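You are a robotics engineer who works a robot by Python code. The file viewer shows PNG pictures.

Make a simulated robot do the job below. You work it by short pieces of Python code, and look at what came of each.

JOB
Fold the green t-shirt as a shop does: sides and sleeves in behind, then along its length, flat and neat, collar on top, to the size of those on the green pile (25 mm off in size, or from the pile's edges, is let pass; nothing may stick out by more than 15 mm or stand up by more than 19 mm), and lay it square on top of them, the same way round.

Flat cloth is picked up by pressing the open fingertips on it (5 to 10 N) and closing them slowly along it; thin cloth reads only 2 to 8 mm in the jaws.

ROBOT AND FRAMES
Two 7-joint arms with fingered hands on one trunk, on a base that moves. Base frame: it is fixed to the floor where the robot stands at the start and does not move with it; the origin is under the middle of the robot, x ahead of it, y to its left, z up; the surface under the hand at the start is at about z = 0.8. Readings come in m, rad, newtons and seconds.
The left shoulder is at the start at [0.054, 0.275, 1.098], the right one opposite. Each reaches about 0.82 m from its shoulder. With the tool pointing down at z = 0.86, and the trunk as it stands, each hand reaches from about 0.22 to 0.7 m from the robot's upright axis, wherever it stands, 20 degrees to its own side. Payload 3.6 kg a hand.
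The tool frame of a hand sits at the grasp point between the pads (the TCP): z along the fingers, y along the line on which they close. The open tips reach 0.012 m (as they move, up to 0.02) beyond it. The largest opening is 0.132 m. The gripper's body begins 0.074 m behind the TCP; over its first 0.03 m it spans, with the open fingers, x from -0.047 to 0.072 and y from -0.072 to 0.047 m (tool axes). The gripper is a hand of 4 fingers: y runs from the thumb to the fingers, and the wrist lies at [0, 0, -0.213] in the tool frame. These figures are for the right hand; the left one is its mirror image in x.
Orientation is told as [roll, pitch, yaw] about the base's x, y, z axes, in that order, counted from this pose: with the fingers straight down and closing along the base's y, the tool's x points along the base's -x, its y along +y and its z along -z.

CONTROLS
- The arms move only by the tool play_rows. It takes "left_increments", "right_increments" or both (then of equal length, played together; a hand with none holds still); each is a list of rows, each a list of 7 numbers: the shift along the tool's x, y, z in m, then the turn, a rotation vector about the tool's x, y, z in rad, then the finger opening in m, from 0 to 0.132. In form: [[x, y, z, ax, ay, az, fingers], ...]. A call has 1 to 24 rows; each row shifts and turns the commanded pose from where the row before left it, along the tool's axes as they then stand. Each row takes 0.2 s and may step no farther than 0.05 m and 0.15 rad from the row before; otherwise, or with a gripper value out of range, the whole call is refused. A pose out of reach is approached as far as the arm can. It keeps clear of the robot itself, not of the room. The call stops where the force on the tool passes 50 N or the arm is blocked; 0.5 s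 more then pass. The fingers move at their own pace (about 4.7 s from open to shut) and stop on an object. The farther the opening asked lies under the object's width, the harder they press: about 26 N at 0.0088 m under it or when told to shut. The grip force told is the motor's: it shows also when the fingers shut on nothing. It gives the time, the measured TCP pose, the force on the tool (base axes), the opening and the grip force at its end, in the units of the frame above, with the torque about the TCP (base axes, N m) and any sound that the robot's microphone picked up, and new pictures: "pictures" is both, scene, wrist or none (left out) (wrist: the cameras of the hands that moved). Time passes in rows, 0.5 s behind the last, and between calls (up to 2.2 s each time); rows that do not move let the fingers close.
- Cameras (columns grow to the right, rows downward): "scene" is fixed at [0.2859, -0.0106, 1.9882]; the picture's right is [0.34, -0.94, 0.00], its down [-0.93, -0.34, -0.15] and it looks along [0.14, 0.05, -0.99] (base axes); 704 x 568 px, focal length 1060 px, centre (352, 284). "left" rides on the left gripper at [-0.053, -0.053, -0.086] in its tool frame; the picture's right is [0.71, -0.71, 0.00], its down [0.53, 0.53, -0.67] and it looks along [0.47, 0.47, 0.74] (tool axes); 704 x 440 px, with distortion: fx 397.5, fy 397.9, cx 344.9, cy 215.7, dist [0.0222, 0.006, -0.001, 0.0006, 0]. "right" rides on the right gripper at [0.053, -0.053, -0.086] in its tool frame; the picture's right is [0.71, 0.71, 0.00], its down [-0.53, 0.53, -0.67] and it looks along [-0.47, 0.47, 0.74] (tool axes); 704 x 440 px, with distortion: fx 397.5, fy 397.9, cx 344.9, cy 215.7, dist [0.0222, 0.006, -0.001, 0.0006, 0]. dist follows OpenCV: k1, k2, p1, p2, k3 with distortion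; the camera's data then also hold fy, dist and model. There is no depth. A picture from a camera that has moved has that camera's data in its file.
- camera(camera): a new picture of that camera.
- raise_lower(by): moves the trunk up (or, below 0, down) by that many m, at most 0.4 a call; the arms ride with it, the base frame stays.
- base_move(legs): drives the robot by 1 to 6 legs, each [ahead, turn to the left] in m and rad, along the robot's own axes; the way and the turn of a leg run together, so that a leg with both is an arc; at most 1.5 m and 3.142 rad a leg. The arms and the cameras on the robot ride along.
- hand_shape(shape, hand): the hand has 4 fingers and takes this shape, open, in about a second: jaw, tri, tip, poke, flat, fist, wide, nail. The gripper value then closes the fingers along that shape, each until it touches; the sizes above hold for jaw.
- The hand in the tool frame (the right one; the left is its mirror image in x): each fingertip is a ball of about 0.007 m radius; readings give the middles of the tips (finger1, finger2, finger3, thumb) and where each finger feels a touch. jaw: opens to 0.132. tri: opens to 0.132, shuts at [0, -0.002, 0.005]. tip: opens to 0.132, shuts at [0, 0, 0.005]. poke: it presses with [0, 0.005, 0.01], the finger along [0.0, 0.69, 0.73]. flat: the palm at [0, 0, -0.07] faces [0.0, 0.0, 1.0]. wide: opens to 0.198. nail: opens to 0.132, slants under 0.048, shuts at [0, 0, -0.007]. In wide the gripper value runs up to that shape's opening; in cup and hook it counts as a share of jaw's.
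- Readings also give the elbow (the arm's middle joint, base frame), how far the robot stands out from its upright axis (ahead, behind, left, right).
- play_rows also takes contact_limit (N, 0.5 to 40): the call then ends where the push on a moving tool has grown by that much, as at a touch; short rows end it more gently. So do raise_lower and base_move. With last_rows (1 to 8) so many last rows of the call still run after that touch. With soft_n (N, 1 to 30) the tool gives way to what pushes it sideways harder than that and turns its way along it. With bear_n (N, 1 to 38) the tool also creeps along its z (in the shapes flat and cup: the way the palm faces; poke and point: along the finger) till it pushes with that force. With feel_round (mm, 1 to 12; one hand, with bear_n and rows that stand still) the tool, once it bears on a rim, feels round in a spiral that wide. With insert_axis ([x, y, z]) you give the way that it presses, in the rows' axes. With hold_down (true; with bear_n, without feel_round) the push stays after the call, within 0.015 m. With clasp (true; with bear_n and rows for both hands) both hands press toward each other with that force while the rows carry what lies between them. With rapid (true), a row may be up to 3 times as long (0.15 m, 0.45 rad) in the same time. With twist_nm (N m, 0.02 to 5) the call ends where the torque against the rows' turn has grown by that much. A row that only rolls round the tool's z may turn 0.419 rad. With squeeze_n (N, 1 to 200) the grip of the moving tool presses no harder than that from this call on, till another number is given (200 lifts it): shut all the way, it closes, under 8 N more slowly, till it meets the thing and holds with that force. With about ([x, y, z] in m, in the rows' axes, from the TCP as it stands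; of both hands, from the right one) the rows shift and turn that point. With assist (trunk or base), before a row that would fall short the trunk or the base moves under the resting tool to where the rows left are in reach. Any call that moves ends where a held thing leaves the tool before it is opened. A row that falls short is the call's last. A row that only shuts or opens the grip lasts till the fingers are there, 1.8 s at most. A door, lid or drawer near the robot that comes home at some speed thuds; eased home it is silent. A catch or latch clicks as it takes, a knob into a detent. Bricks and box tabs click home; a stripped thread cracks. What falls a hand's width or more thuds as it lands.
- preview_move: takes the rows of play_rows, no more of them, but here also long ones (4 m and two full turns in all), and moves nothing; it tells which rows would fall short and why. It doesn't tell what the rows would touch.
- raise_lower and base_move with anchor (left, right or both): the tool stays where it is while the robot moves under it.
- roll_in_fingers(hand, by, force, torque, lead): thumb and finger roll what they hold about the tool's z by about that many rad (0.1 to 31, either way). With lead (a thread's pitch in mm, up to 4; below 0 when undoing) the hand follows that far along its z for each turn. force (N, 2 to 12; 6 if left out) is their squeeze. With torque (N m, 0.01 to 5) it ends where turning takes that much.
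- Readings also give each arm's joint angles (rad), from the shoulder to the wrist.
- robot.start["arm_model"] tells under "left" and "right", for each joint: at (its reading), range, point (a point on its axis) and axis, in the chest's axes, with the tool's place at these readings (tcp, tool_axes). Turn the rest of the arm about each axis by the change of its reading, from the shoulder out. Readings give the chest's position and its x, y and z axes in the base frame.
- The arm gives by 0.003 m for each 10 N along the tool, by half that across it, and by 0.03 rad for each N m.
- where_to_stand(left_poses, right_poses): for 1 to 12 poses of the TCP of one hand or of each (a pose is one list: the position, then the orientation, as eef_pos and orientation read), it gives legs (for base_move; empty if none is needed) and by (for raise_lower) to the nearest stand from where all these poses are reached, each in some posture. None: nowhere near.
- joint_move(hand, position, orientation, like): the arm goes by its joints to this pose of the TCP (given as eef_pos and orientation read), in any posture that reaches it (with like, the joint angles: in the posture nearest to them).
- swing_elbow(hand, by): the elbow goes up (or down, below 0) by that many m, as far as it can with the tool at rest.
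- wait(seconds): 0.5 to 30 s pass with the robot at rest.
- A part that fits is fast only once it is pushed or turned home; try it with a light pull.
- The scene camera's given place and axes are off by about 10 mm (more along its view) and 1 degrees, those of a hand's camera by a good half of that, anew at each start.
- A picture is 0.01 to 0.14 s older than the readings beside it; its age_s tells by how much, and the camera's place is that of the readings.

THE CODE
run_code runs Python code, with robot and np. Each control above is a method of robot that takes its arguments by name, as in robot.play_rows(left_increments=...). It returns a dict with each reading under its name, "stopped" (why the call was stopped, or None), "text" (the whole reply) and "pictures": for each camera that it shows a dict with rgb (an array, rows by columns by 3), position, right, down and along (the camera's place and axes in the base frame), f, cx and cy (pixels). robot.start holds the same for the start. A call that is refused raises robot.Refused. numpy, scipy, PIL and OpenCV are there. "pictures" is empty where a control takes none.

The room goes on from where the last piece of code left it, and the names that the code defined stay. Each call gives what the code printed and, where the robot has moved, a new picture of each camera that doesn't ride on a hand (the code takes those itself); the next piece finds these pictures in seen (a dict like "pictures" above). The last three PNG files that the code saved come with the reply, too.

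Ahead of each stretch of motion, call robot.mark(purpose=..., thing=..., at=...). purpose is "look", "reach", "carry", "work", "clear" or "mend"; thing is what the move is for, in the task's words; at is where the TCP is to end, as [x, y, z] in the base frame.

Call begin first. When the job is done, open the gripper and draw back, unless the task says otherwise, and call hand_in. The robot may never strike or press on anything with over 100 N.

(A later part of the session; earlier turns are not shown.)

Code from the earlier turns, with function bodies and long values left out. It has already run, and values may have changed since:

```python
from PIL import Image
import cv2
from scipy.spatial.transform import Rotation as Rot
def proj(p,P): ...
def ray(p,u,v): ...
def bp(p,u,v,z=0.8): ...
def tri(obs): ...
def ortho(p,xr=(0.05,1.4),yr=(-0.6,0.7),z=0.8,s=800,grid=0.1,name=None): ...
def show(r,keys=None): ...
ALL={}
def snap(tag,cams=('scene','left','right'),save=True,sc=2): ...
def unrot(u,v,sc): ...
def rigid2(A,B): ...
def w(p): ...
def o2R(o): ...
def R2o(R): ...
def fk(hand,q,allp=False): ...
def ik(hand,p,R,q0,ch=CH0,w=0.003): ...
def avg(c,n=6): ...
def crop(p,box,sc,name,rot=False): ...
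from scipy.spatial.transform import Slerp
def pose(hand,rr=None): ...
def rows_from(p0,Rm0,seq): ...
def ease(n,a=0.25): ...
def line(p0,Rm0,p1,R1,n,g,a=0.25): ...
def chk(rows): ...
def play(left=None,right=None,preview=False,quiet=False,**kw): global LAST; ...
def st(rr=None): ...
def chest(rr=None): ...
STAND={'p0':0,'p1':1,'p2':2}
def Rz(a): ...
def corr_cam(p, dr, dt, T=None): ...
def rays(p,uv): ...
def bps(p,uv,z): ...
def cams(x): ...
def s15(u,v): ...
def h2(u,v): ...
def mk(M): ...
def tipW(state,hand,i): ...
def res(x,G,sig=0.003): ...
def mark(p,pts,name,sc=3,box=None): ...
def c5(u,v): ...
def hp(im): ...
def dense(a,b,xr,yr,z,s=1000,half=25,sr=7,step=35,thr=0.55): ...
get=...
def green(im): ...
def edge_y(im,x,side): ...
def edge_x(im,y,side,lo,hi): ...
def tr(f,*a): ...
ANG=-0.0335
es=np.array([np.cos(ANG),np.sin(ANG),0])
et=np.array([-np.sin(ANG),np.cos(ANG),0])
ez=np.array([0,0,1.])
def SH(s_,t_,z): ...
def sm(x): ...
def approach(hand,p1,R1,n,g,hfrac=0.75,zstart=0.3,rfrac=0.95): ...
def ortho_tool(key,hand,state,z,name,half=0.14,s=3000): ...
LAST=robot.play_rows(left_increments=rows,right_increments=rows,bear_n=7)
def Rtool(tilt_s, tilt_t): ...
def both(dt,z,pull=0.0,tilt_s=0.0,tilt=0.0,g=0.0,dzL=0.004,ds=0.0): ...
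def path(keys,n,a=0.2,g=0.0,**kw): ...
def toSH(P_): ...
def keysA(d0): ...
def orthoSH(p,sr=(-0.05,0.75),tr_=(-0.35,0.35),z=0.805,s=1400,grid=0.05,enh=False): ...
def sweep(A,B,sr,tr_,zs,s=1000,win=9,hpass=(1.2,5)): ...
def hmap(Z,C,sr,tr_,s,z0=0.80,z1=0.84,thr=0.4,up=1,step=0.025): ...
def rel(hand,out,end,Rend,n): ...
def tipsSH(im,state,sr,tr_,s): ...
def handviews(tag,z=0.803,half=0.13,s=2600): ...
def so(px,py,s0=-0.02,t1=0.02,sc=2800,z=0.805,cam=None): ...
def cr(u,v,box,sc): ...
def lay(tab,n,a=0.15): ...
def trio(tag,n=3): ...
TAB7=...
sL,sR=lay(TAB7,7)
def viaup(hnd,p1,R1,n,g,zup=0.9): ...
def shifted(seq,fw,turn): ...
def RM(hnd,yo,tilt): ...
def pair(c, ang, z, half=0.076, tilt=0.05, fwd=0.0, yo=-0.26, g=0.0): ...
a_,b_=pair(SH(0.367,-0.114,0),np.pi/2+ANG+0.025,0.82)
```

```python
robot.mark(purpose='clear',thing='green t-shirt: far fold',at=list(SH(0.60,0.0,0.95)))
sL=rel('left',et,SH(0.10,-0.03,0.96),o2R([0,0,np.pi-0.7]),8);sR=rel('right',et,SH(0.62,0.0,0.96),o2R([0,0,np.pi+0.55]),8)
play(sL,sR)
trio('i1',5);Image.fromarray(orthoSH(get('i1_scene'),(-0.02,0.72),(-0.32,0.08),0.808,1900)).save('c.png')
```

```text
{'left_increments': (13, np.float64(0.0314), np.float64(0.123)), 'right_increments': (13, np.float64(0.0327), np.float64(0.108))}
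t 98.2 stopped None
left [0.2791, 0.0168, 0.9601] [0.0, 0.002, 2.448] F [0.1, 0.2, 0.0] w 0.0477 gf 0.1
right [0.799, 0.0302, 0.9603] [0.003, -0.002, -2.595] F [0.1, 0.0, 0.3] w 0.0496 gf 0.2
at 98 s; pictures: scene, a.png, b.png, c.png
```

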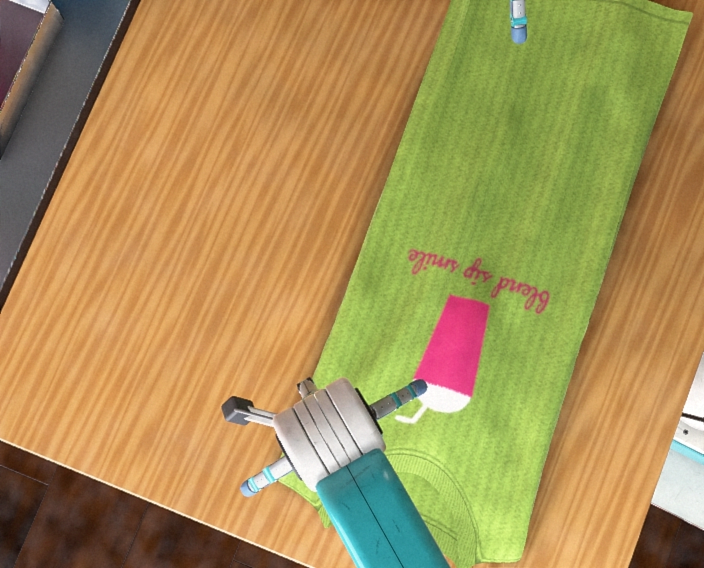

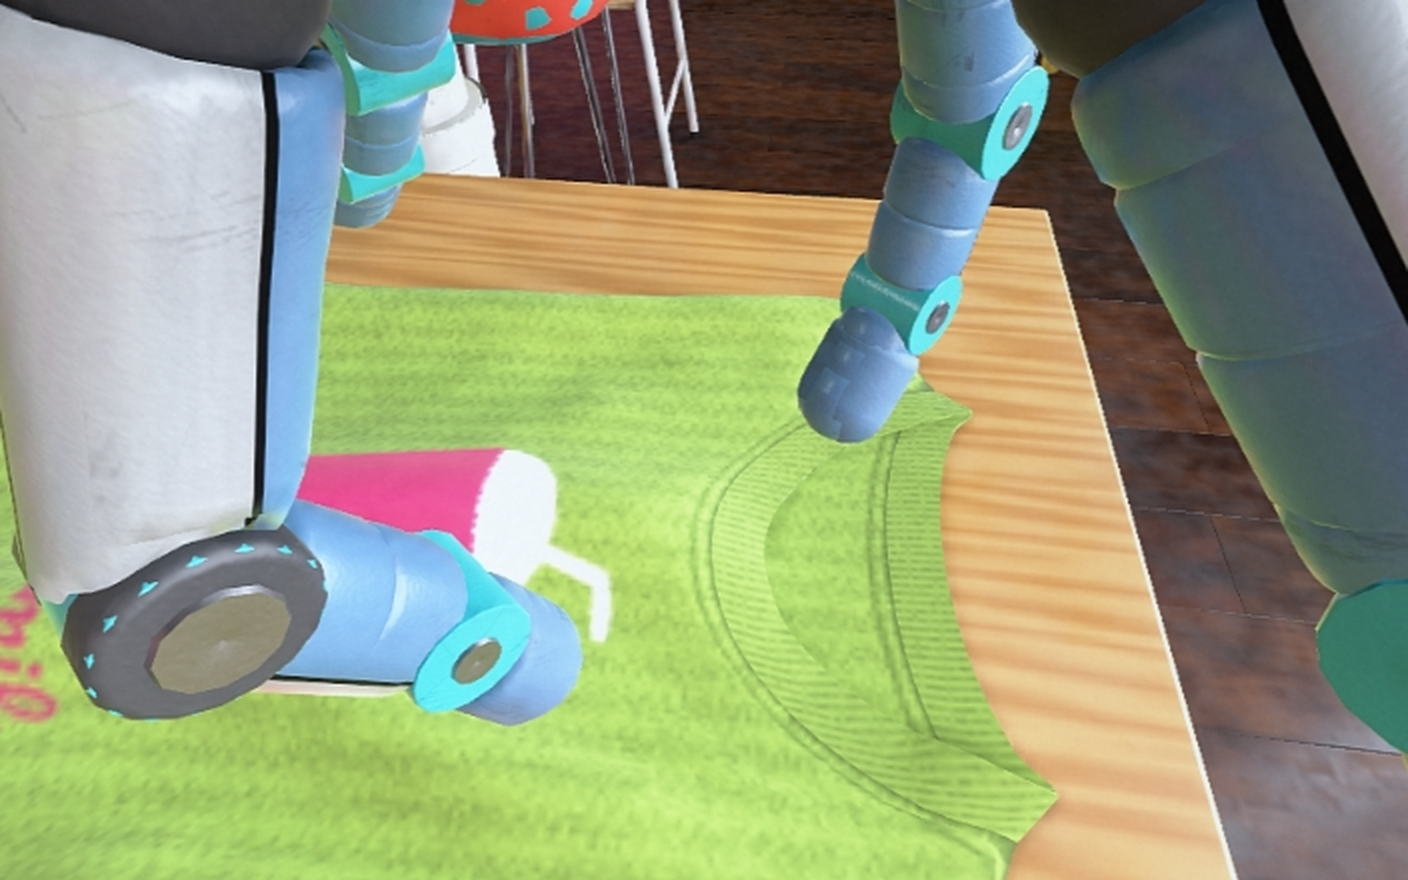

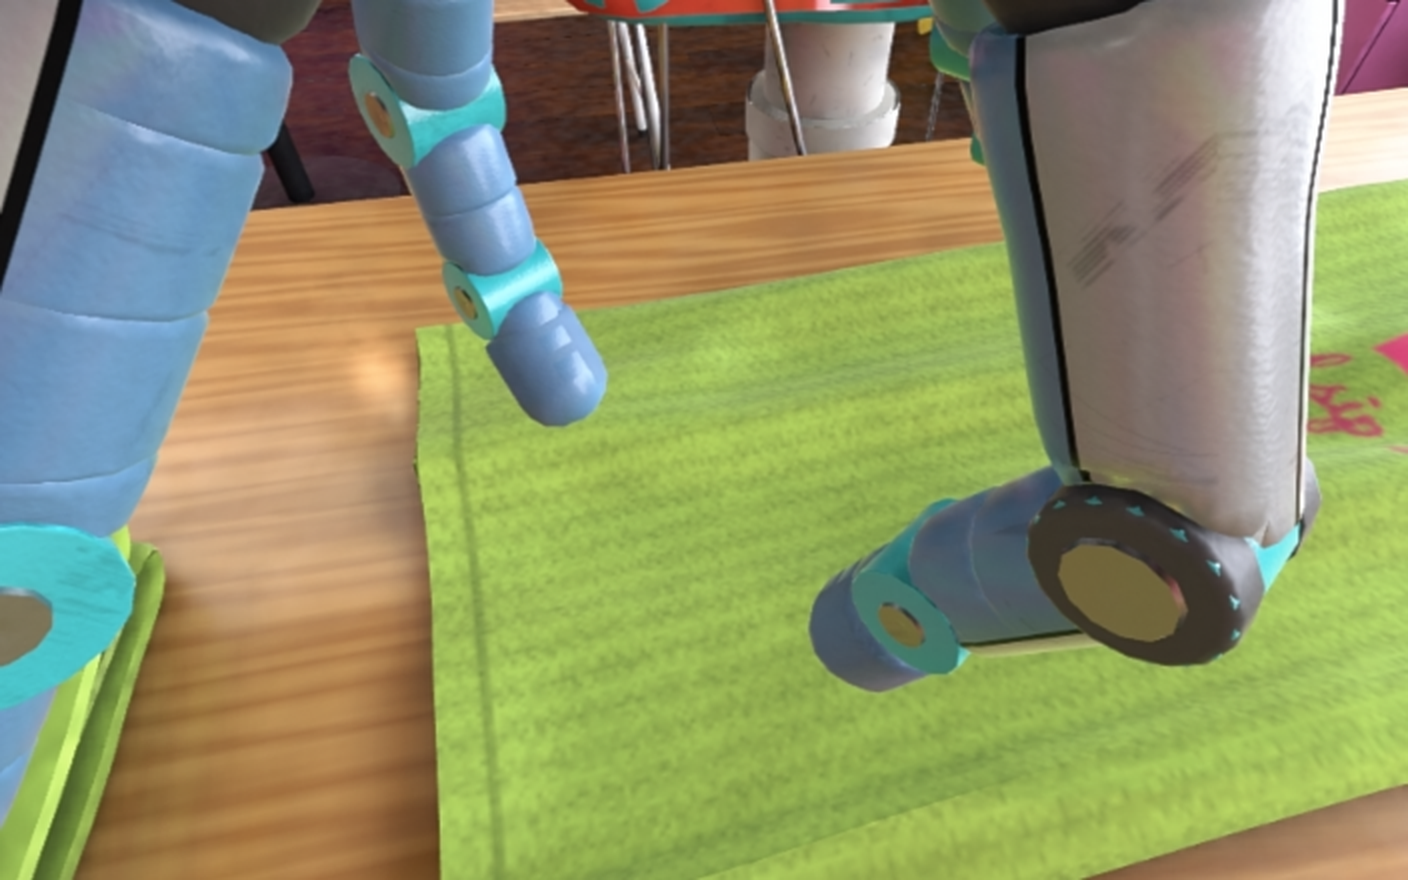

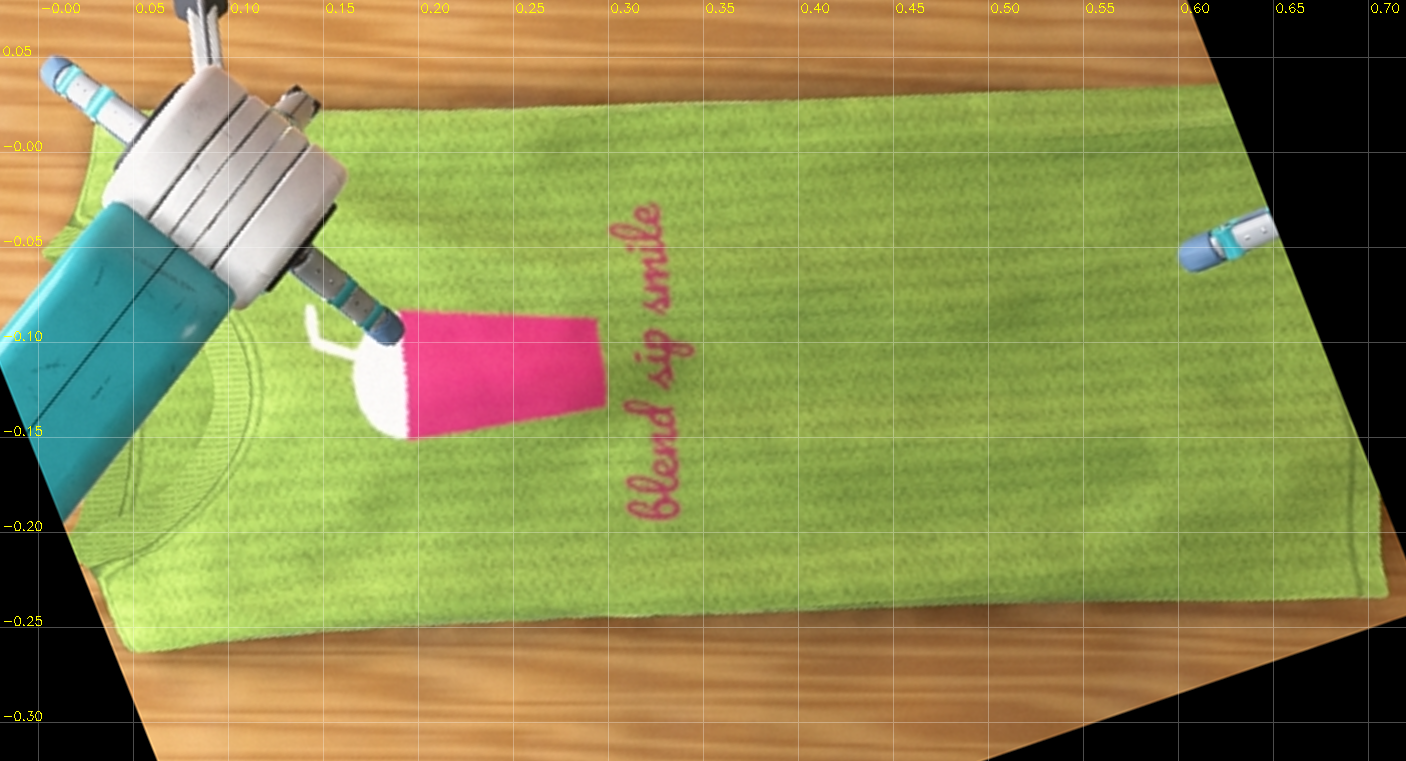

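```python
Sg,Lg,Rg=get('i1_scene'),get('i1_left'),get('i1_right')
def so2(px,py): return proj(Sg,SH(-0.02+px/1900,0.08-py/1900,0.808))
for n,a_,b_ in[('cup corner',(409,439),(504,449)),('straw tip',(309,305),(599,641)),('far collar tip',(41,251),(1058,795)),('neck seam',(252,395),(710,545))]:
    Xp,e=tri([(Sg,*so2(*a_)),(Lg,*unrot(*b_,2))]);print(n,toSH(Xp),e)
Xp,e=tri([(Sg,*so2(1388,596)),(Rg,*unrot(416,329,2))]);print('hem corner',toSH(Xp),e)
sr=(-0.02,0.72);tr_=(-0.28,0.04);zs=np.arange(0.796,0.835,0.001)
def sweep2(A,B,sr,tr_,zs,win=10):
    # the knit's ribs run along s and repeat: take them out by a high-pass along s only
    def f(im):
        g=np.log(im.astype(np.float32).mean(2)+10);g=cv2.GaussianBlur(g,(0,0),1.3);return g-cv2.GaussianBlur(g,(0,0),sigmaX=7,sigmaY=0.1)
    sc=[]
    for z in zs:
        a=orthoSH(A,sr,tr_,z,1000,0);b=orthoSH(B,sr,tr_,z,1000,0);m=(cv2.erode((green(a)&green(b)).astype('uint8'),np.ones((5,15)))>0).astype(np.float32)
        ia=f(a)*m;ib=f(b)*m;bl=lambda x:cv2.GaussianBlur(x,(0,0),sigmaX=win*1.6,sigmaY=win*0.7)
        n=bl(ia*ib)/np.sqrt(bl(ia*ia)*bl(ib*ib)+1e-14);n[bl(m)<0.4]=0;sc.append(n)
    sc=np.array(sc);return np.array(zs)[sc.argmax(0)],sc.max(0)
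ZL,CL=sweep2(Sg,Lg,sr,tr_,zs);ZR,CR=sweep2(Sg,Rg,sr,tr_,zs)
Z=np.where(CL>CR,ZL,ZR);C=np.maximum(CL,CR)
Image.fromarray(hmap(Z,C,sr,tr_,1000,up=2,thr=0.25,z1=0.835)).save('a.png')
Image.fromarray(np.vstack([orthoSH(Lg,(-0.03,0.72),(-0.3,0.06),0.808,1600),orthoSH(Rg,(-0.03,0.72),(-0.3,0.06),0.808,1600)])).save('b.png')
```

```text
cup corner [ 0.195 -0.15   0.819] [array([-0.1, -0.8]), array([-1.2,  0.3])]
straw tip [ 0.144 -0.08   0.81 ] [array([-0., -1.]), array([-1.6,  0.4])]
far collar tip [ 0.002 -0.053  0.8  ] [array([ 0.6, -0.4]), array([-1.4, -0.9])]
neck seam [ 0.114 -0.128  0.8  ] [array([ 0.2, -1. ]), array([-1.5,  0.1])]
hem corner [ 0.711 -0.234  0.812] [array([ 1.1, -1.8]), array([-2.6, -0.8])]
at 98 s; pictures: a.png, b.png
```

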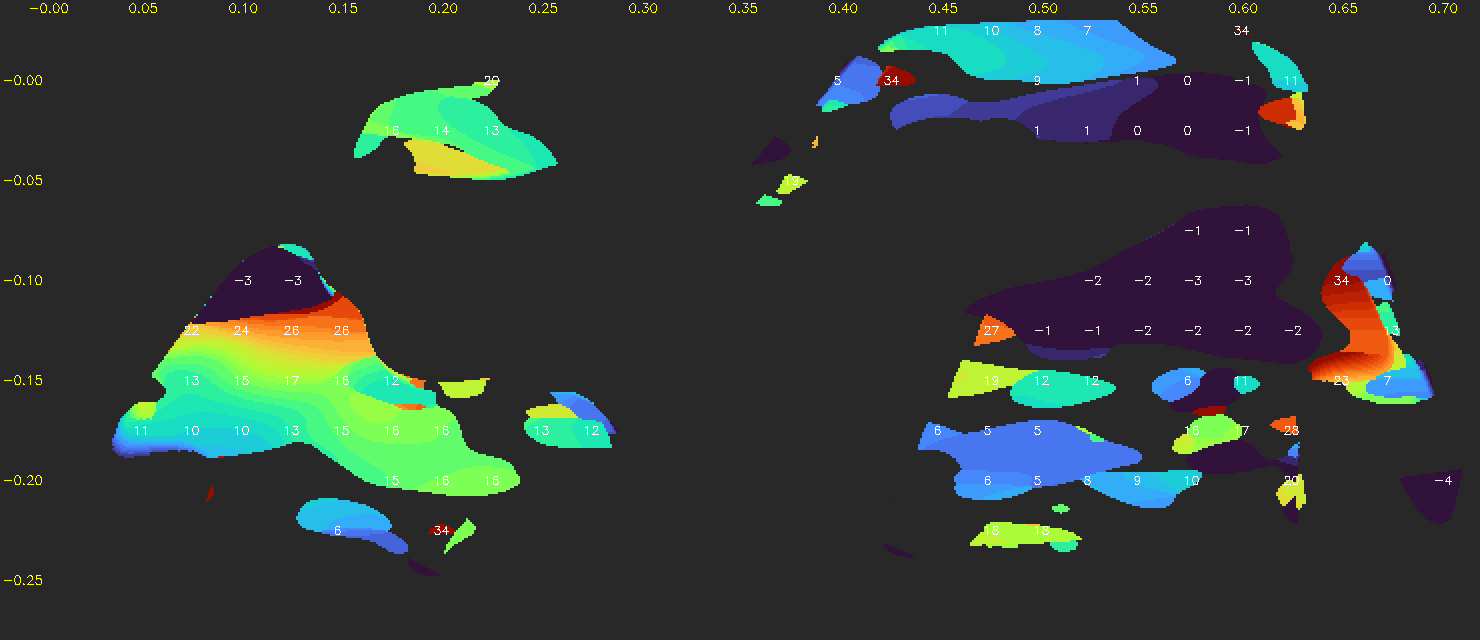

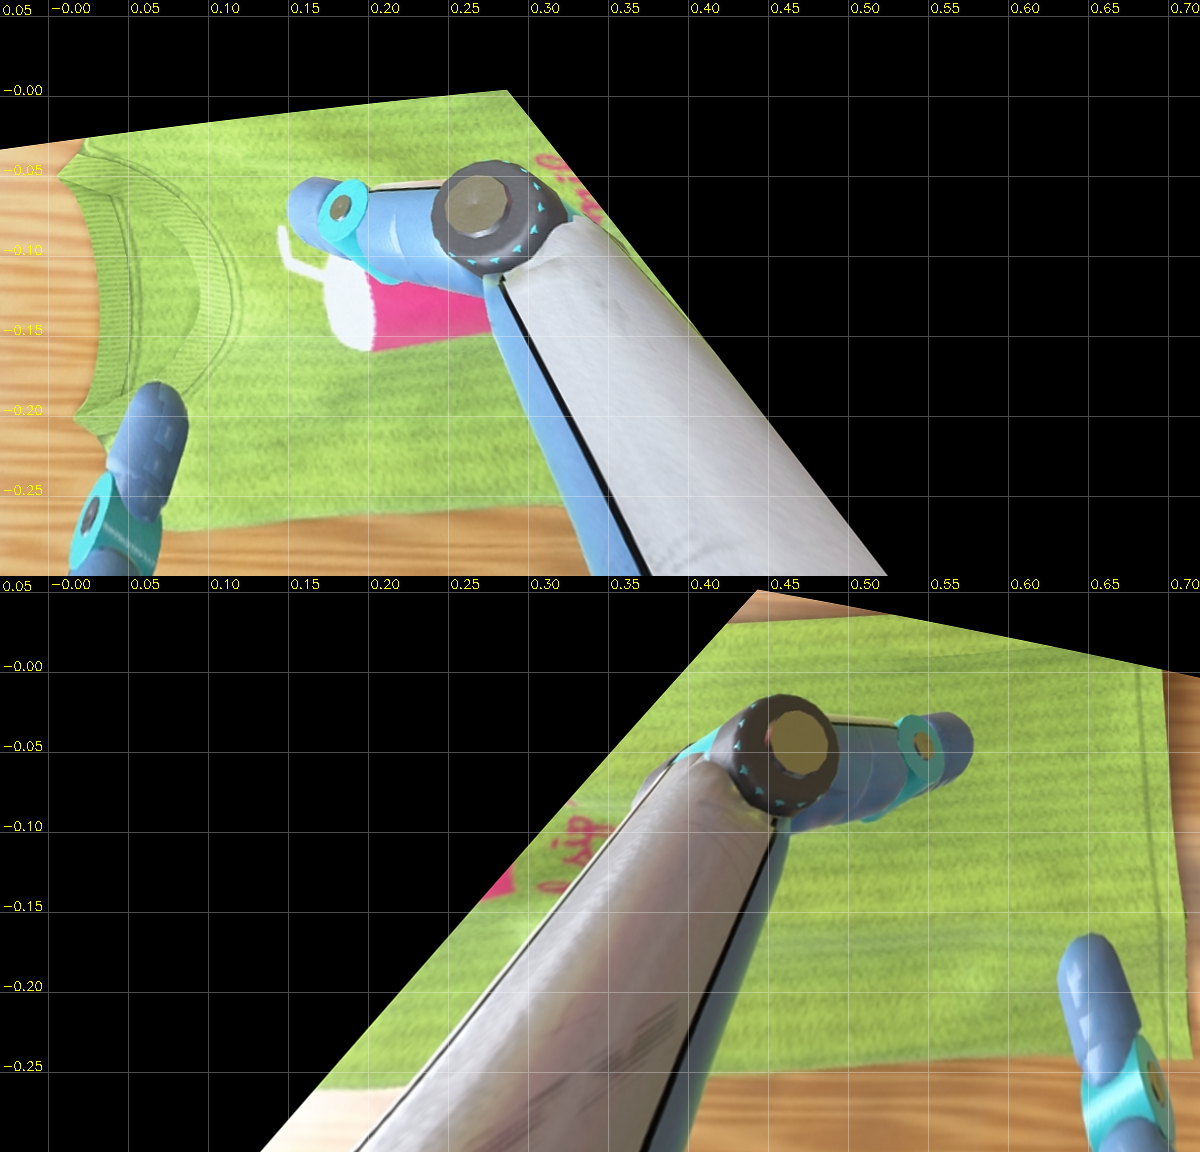

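```python
robot.mark(purpose='reach',thing='green t-shirt: middle of its length',at=[0.55,0.0,0.85])
LAST=robot.base_move(legs=[[0.03,0.15]]);show(LAST,['stopped','robot x','eef','orient','chest'])
STAND['j1']=None
for c in('scene','left','right'): ALL['j1_'+c]=avg(c,4)
ALL['j1_state']=LAST
del STAND['j1']
mark(get('j1_scene'),[tipW(LAST,hd,i) for i in range(4) for hd in('left','right')],'c.png',2)
for c,nm in(('left','a.png'),('right','b.png')): Image.fromarray(ALL['j1_'+c]['rgb'][::-1,::-1]).resize((1408,880),Image.LANCZOS).save(nm)
```

```text
stopped None
left_eef_pos [0.2105, -0.0043, 0.96]
left_orientation [0.0, 0.001, 2.602]
right_eef_pos [0.7232, 0.0871, 0.9601]
right_orientation [0.005, 0.005, -2.445]
robot x, y, heading [0.5865, -0.4828, 1.604]
chest position [0.5834, -0.472, 1.0732]
chest axes [[-0.0305, 0.9976, -0.0629], [-0.9995, -0.0306, -0.0001], [-0.002, 0.0629, 0.998]]
at 100 s; pictures: scene, c.png, a.png, b.png
```

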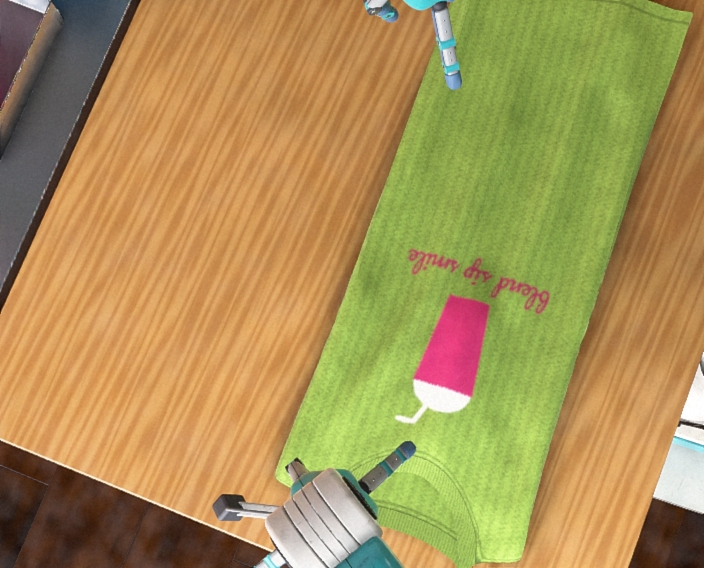

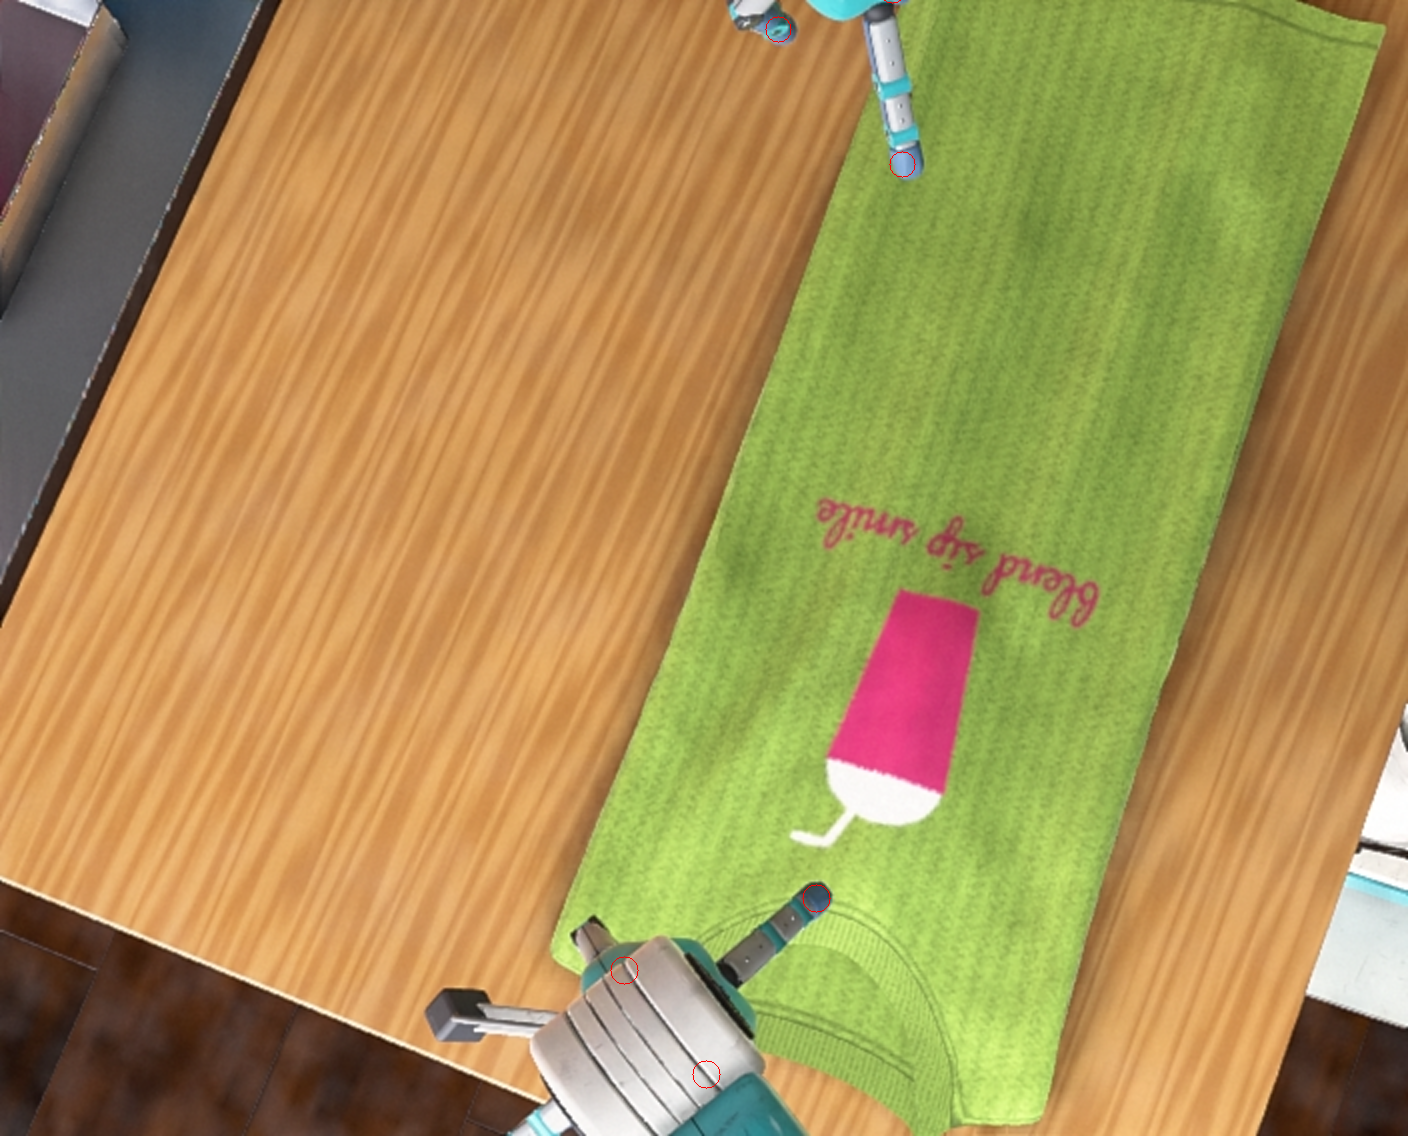

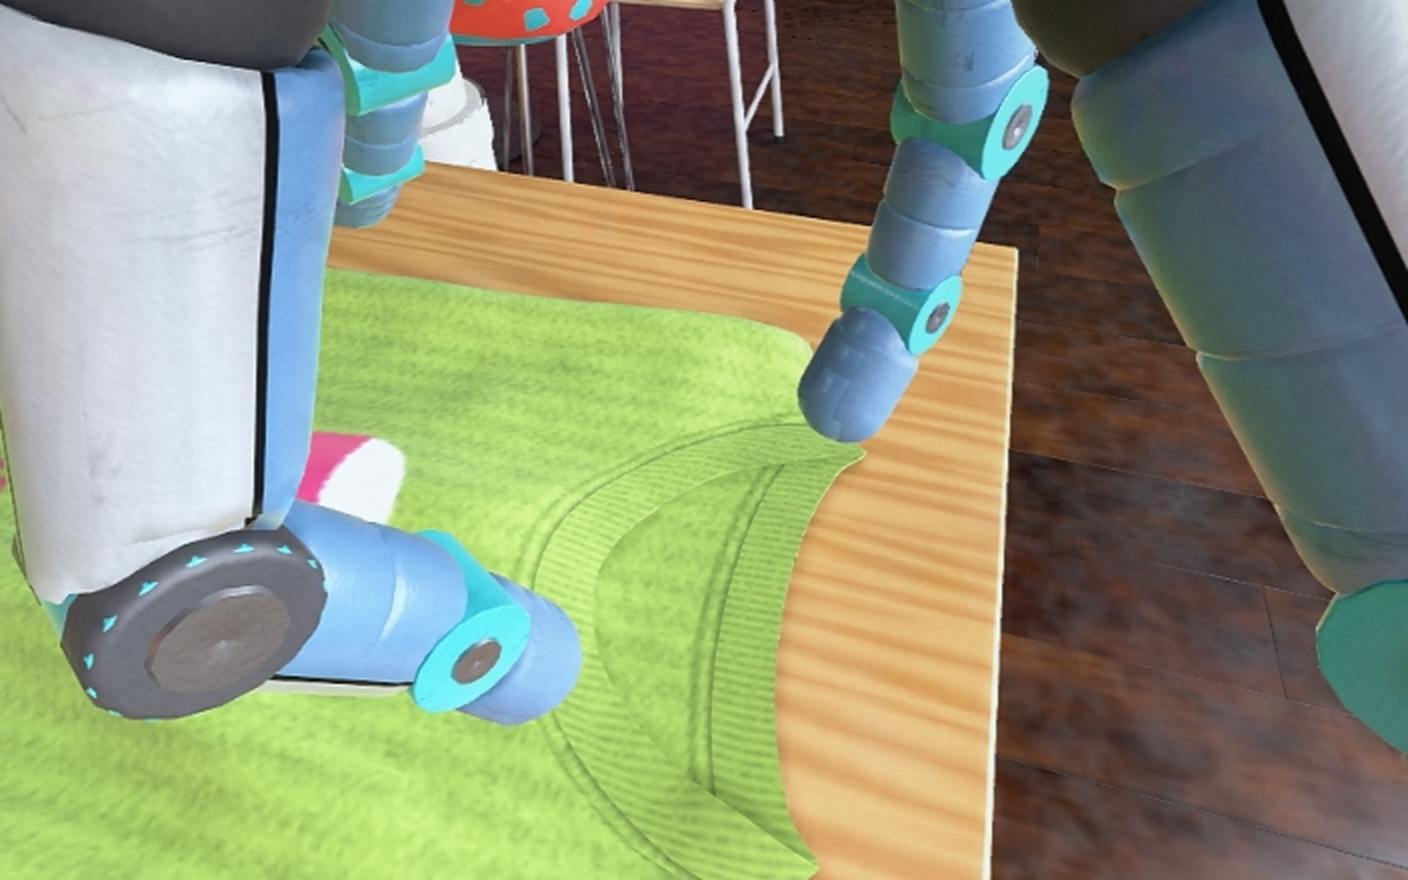

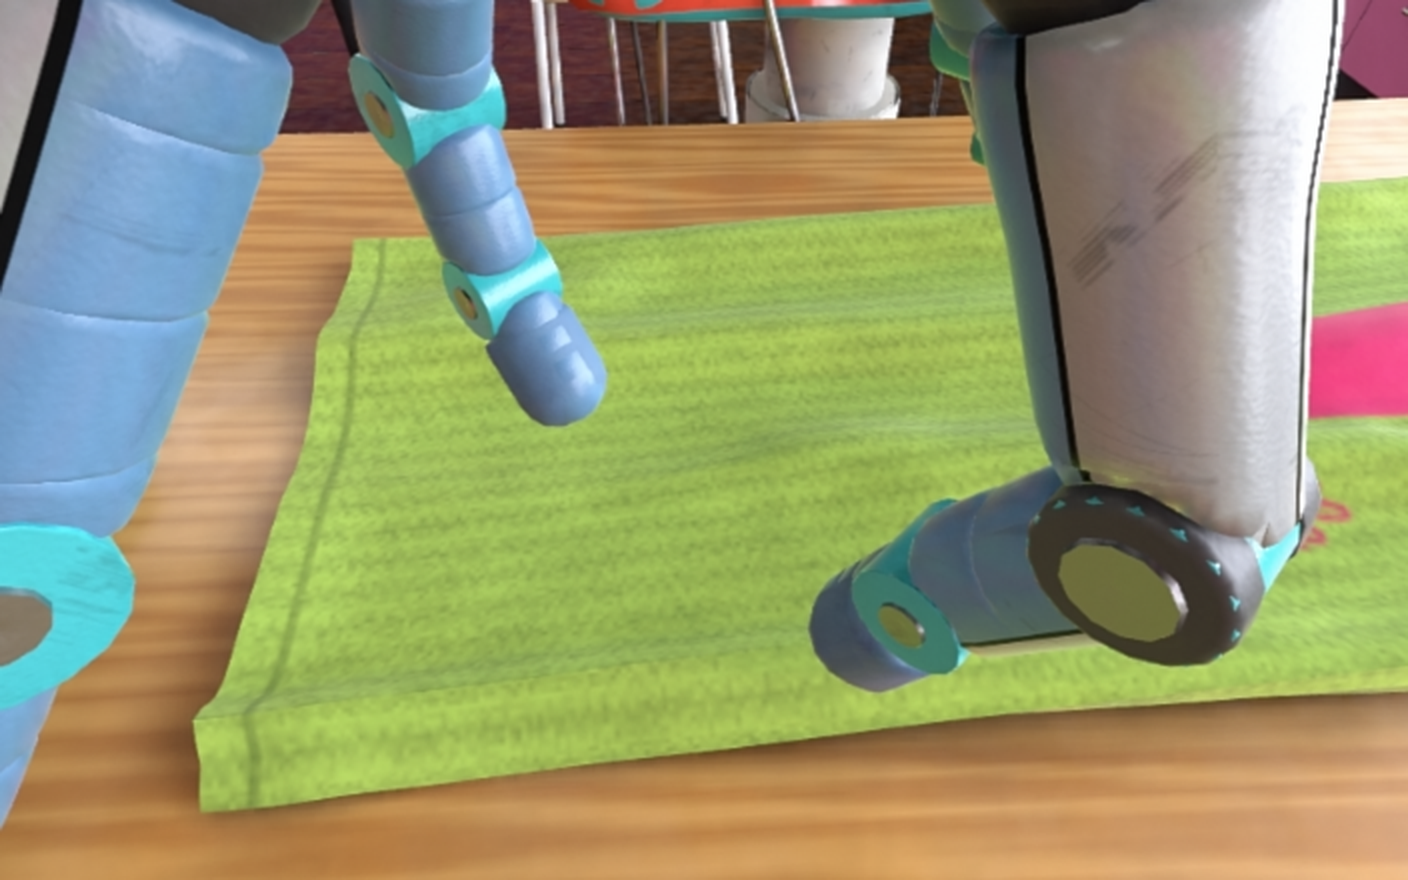

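```python
CM=SH(0.371,-0.1085,0);AM_=np.pi/2+ANG+0.032
a_,b_=pair(CM,AM_,0.845,half=0.0755,tilt=0.04,g=0.06)
robot.mark(purpose='reach',thing='green t-shirt: middle of its length',at=list(b_[0]))
sL=approach('left',a_[0],a_[1],15,0.06,hfrac=0.9,zstart=0.35,rfrac=0.85);sR=approach('right',b_[0],b_[1],15,0.06,hfrac=0.9,zstart=0.35,rfrac=0.7)
# clearance between the two hands along the way (fingers as poly-lines)
def fingers(p,R_,w=0.06):
    L_=[]
    for d,tip,kn in(((1,0),(0.094,-0.007),(0.075,-0.045)),((-1,0),(0.094,-0.007),(0.075,-0.045)),((0,1),(w/2+0.007,0.005),(0.068,-0.035)),((0,-1),(w/2+0.007,0.005),(0.068,-0.035))):
        pts=[(0.04,-0.08),kn,tip]
        for (r0,z0),(r1,z1) in zip(pts,pts[1:]):
            for u in np.linspace(0,1,8): r_=r0+(r1-r0)*u;L_.append([d[0]*r_,d[1]*r_,z0+(z1-z0)*u])
    return p+np.array(L_)@R_.T
from scipy.spatial.distance import cdist
print([round(cdist(fingers(a[0],a[1]),fingers(b[0],b[1])).min(),3) for a,b in zip(sL,sR)])
o=play(sL,sR,preview=True)
```

```text
[np.float64(0.365), np.float64(0.355), np.float64(0.335), np.float64(0.296), np.float64(0.247), np.float64(0.194), np.float64(0.142), np.float64(0.094), np.float64(0.06), np.float64(0.052), np.float64(0.018), np.float64(0.019), np.float64(0.038), np.float64(0.04), np.float64(0.04)]
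{'left_increments': (15, np.float64(0.0419), np.float64(0.111)), 'right_increments': (15, np.float64(0.0254), np.float64(0.068))}
every row is in reach
left fingertips at the last pose, as now bent (base frame): [[0.573, -0.054, 0.859], [0.518, -0.138, 0.839], [0.524, -0.236, 0.848], [0.578, -0.154, 0.839]]
right fingertips at the last pose, as now bent (base frame): [[0.572, 0.098, 0.849], [0.578, -0.002, 0.84], [0.524, -0.084, 0.854], [0.517, 0.014, 0.839]]
at 100 s; pictures: scene
```

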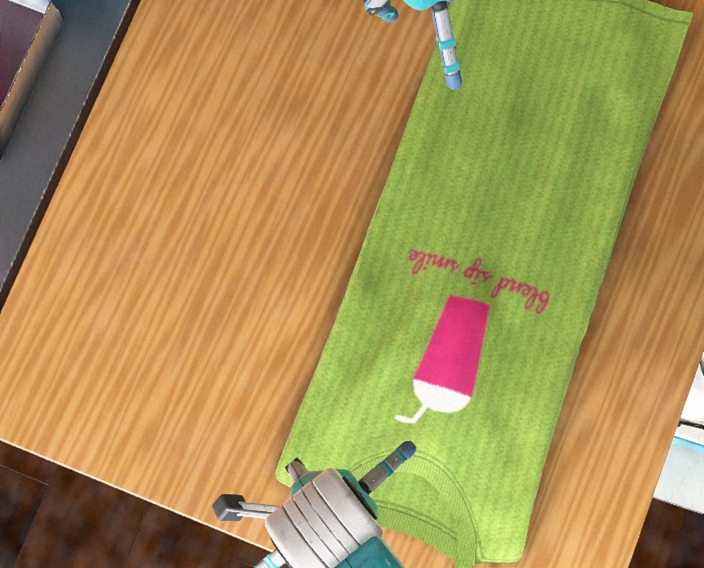

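```python
n=17
sL=approach('left',a_[0],a_[1],n,0.06,hfrac=0.8,zstart=0.35,rfrac=0.8);sR=approach('right',b_[0],b_[1],n,0.06,hfrac=0.75,zstart=0.35,rfrac=0.65)
bump=lambda u: sm(u/0.55)*(1-sm((u-0.68)/0.32))
sL=[(p-et*0.05*bump((i+1)/n),R_,g) for i,(p,R_,g) in enumerate(sL)]
sR=[(p+et*0.015*bump((i+1)/n),R_,g) for i,(p,R_,g) in enumerate(sR)]
cl=[round(float(cdist(fingers(a[0],a[1]),fingers(b[0],b[1])).min()),3) for a,b in zip(sL,sR)];print(cl)
o=play(sL,sR,preview=True)
if 'every row is in reach' in o['text'] and min(cl)>0.035:
    play(sL,sR);trio('j2');print(LAST['left_joint angles'],LAST['right_joint angles'])
    Image.fromarray(tipsSH(orthoSH(get('j2_scene'),(-0.02,0.72),(-0.32,0.12),0.808,1900),LAST,(-0.02,0.72),(-0.32,0.12),1900)).save('c.png')
```

```text
[0.365, 0.354, 0.335, 0.294, 0.244, 0.194, 0.149, 0.116, 0.103, 0.064, 0.028, 0.033, 0.047, 0.048, 0.044, 0.041, 0.04]
{'left_increments': (17, np.float64(0.0431), np.float64(0.103)), 'right_increments': (17, np.float64(0.0227), np.float64(0.062))}
every row is in reach
left fingertips at the last pose, as now bent (base frame): [[0.572, -0.054, 0.859], [0.518, -0.138, 0.839], [0.524, -0.236, 0.849], [0.578, -0.154, 0.839]]
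right fingertips at the last pose, as now bent (base frame): [[0.572, 0.098, 0.849], [0.577, -0.002, 0.84], [0.523, -0.083, 0.854], [0.517, 0.014, 0.839]]
at 100 s; pictures: scene
```

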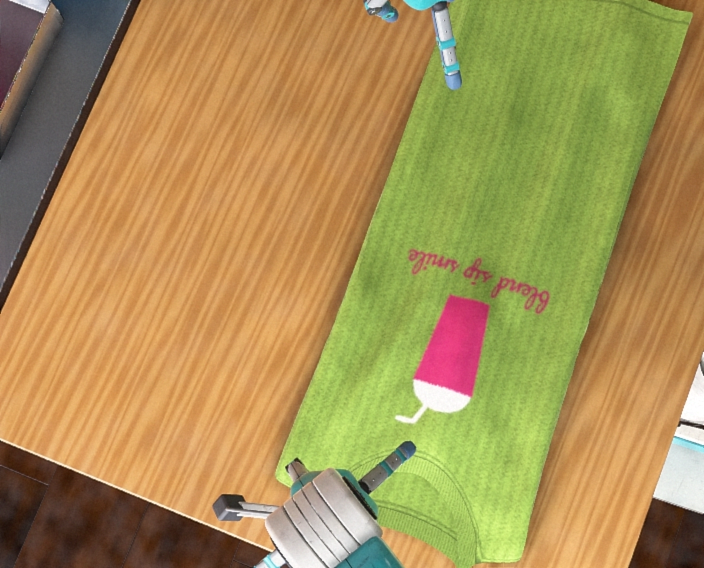

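```python
sL=approach('left',a_[0],a_[1],n,0.06,hfrac=0.8,zstart=0.35,rfrac=0.8);sR=approach('right',b_[0],b_[1],n,0.06,hfrac=0.75,zstart=0.35,rfrac=0.65)
sL=[(p-et*0.055*bump((i+1)/n),R_,g) for i,(p,R_,g) in enumerate(sL)]
sR=[(p+et*0.028*bump((i+1)/n),R_,g) for i,(p,R_,g) in enumerate(sR)]
cl=[round(float(cdist(fingers(a[0],a[1]),fingers(b[0],b[1])).min()),3) for a,b in zip(sL,sR)];print(cl)
o=play(sL,sR,preview=True)
if 'every row is in reach' in o['text'] and min(cl)>0.035:
    play(sL,sR);trio('j2');print(LAST['left_joint angles'],LAST['right_joint angles'])
    Image.fromarray(tipsSH(orthoSH(get('j2_scene'),(-0.02,0.72),(-0.32,0.12),0.808,1900),LAST,(-0.02,0.72),(-0.32,0.12),1900)).save('c.png')
```

```text
[0.365, 0.355, 0.337, 0.294, 0.246, 0.198, 0.157, 0.129, 0.118, 0.072, 0.044, 0.048, 0.055, 0.05, 0.045, 0.041, 0.04]
{'left_increments': (17, np.float64(0.0435), np.float64(0.103)), 'right_increments': (17, np.float64(0.0225), np.float64(0.062))}
every row is in reach
left fingertips at the last pose, as now bent (base frame): [[0.572, -0.054, 0.859], [0.518, -0.138, 0.839], [0.523, -0.236, 0.848], [0.577, -0.154, 0.839]]
right fingertips at the last pose, as now bent (base frame): [[0.572, 0.098, 0.849], [0.577, -0.002, 0.84], [0.523, -0.084, 0.854], [0.516, 0.014, 0.839]]
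{'left_increments': (17, np.float64(0.0435), np.float64(0.103)), 'right_increments': (17, np.float64(0.0225), np.float64(0.062))}
t 103.4 stopped None
left [0.5475, -0.1451, 0.8449] [0.01, -0.037, 1.309] F [-0.1, 0.1, -0.1] w 0.0584 gf 0.2
right [0.5476, 0.0061, 0.8442] [0.012, -0.038, -1.834] F [0.1, -0.2, 0.4] w 0.0598 gf 0.2
[1.955, 0.518, -1.758, 1.993, -1.422, 1.054, -0.084] [1.7, 0.281, -1.489, 1.138, -1.391, 1.412, -0.106]
at 103 s; pictures: scene, a.png, b.png, c.png
```

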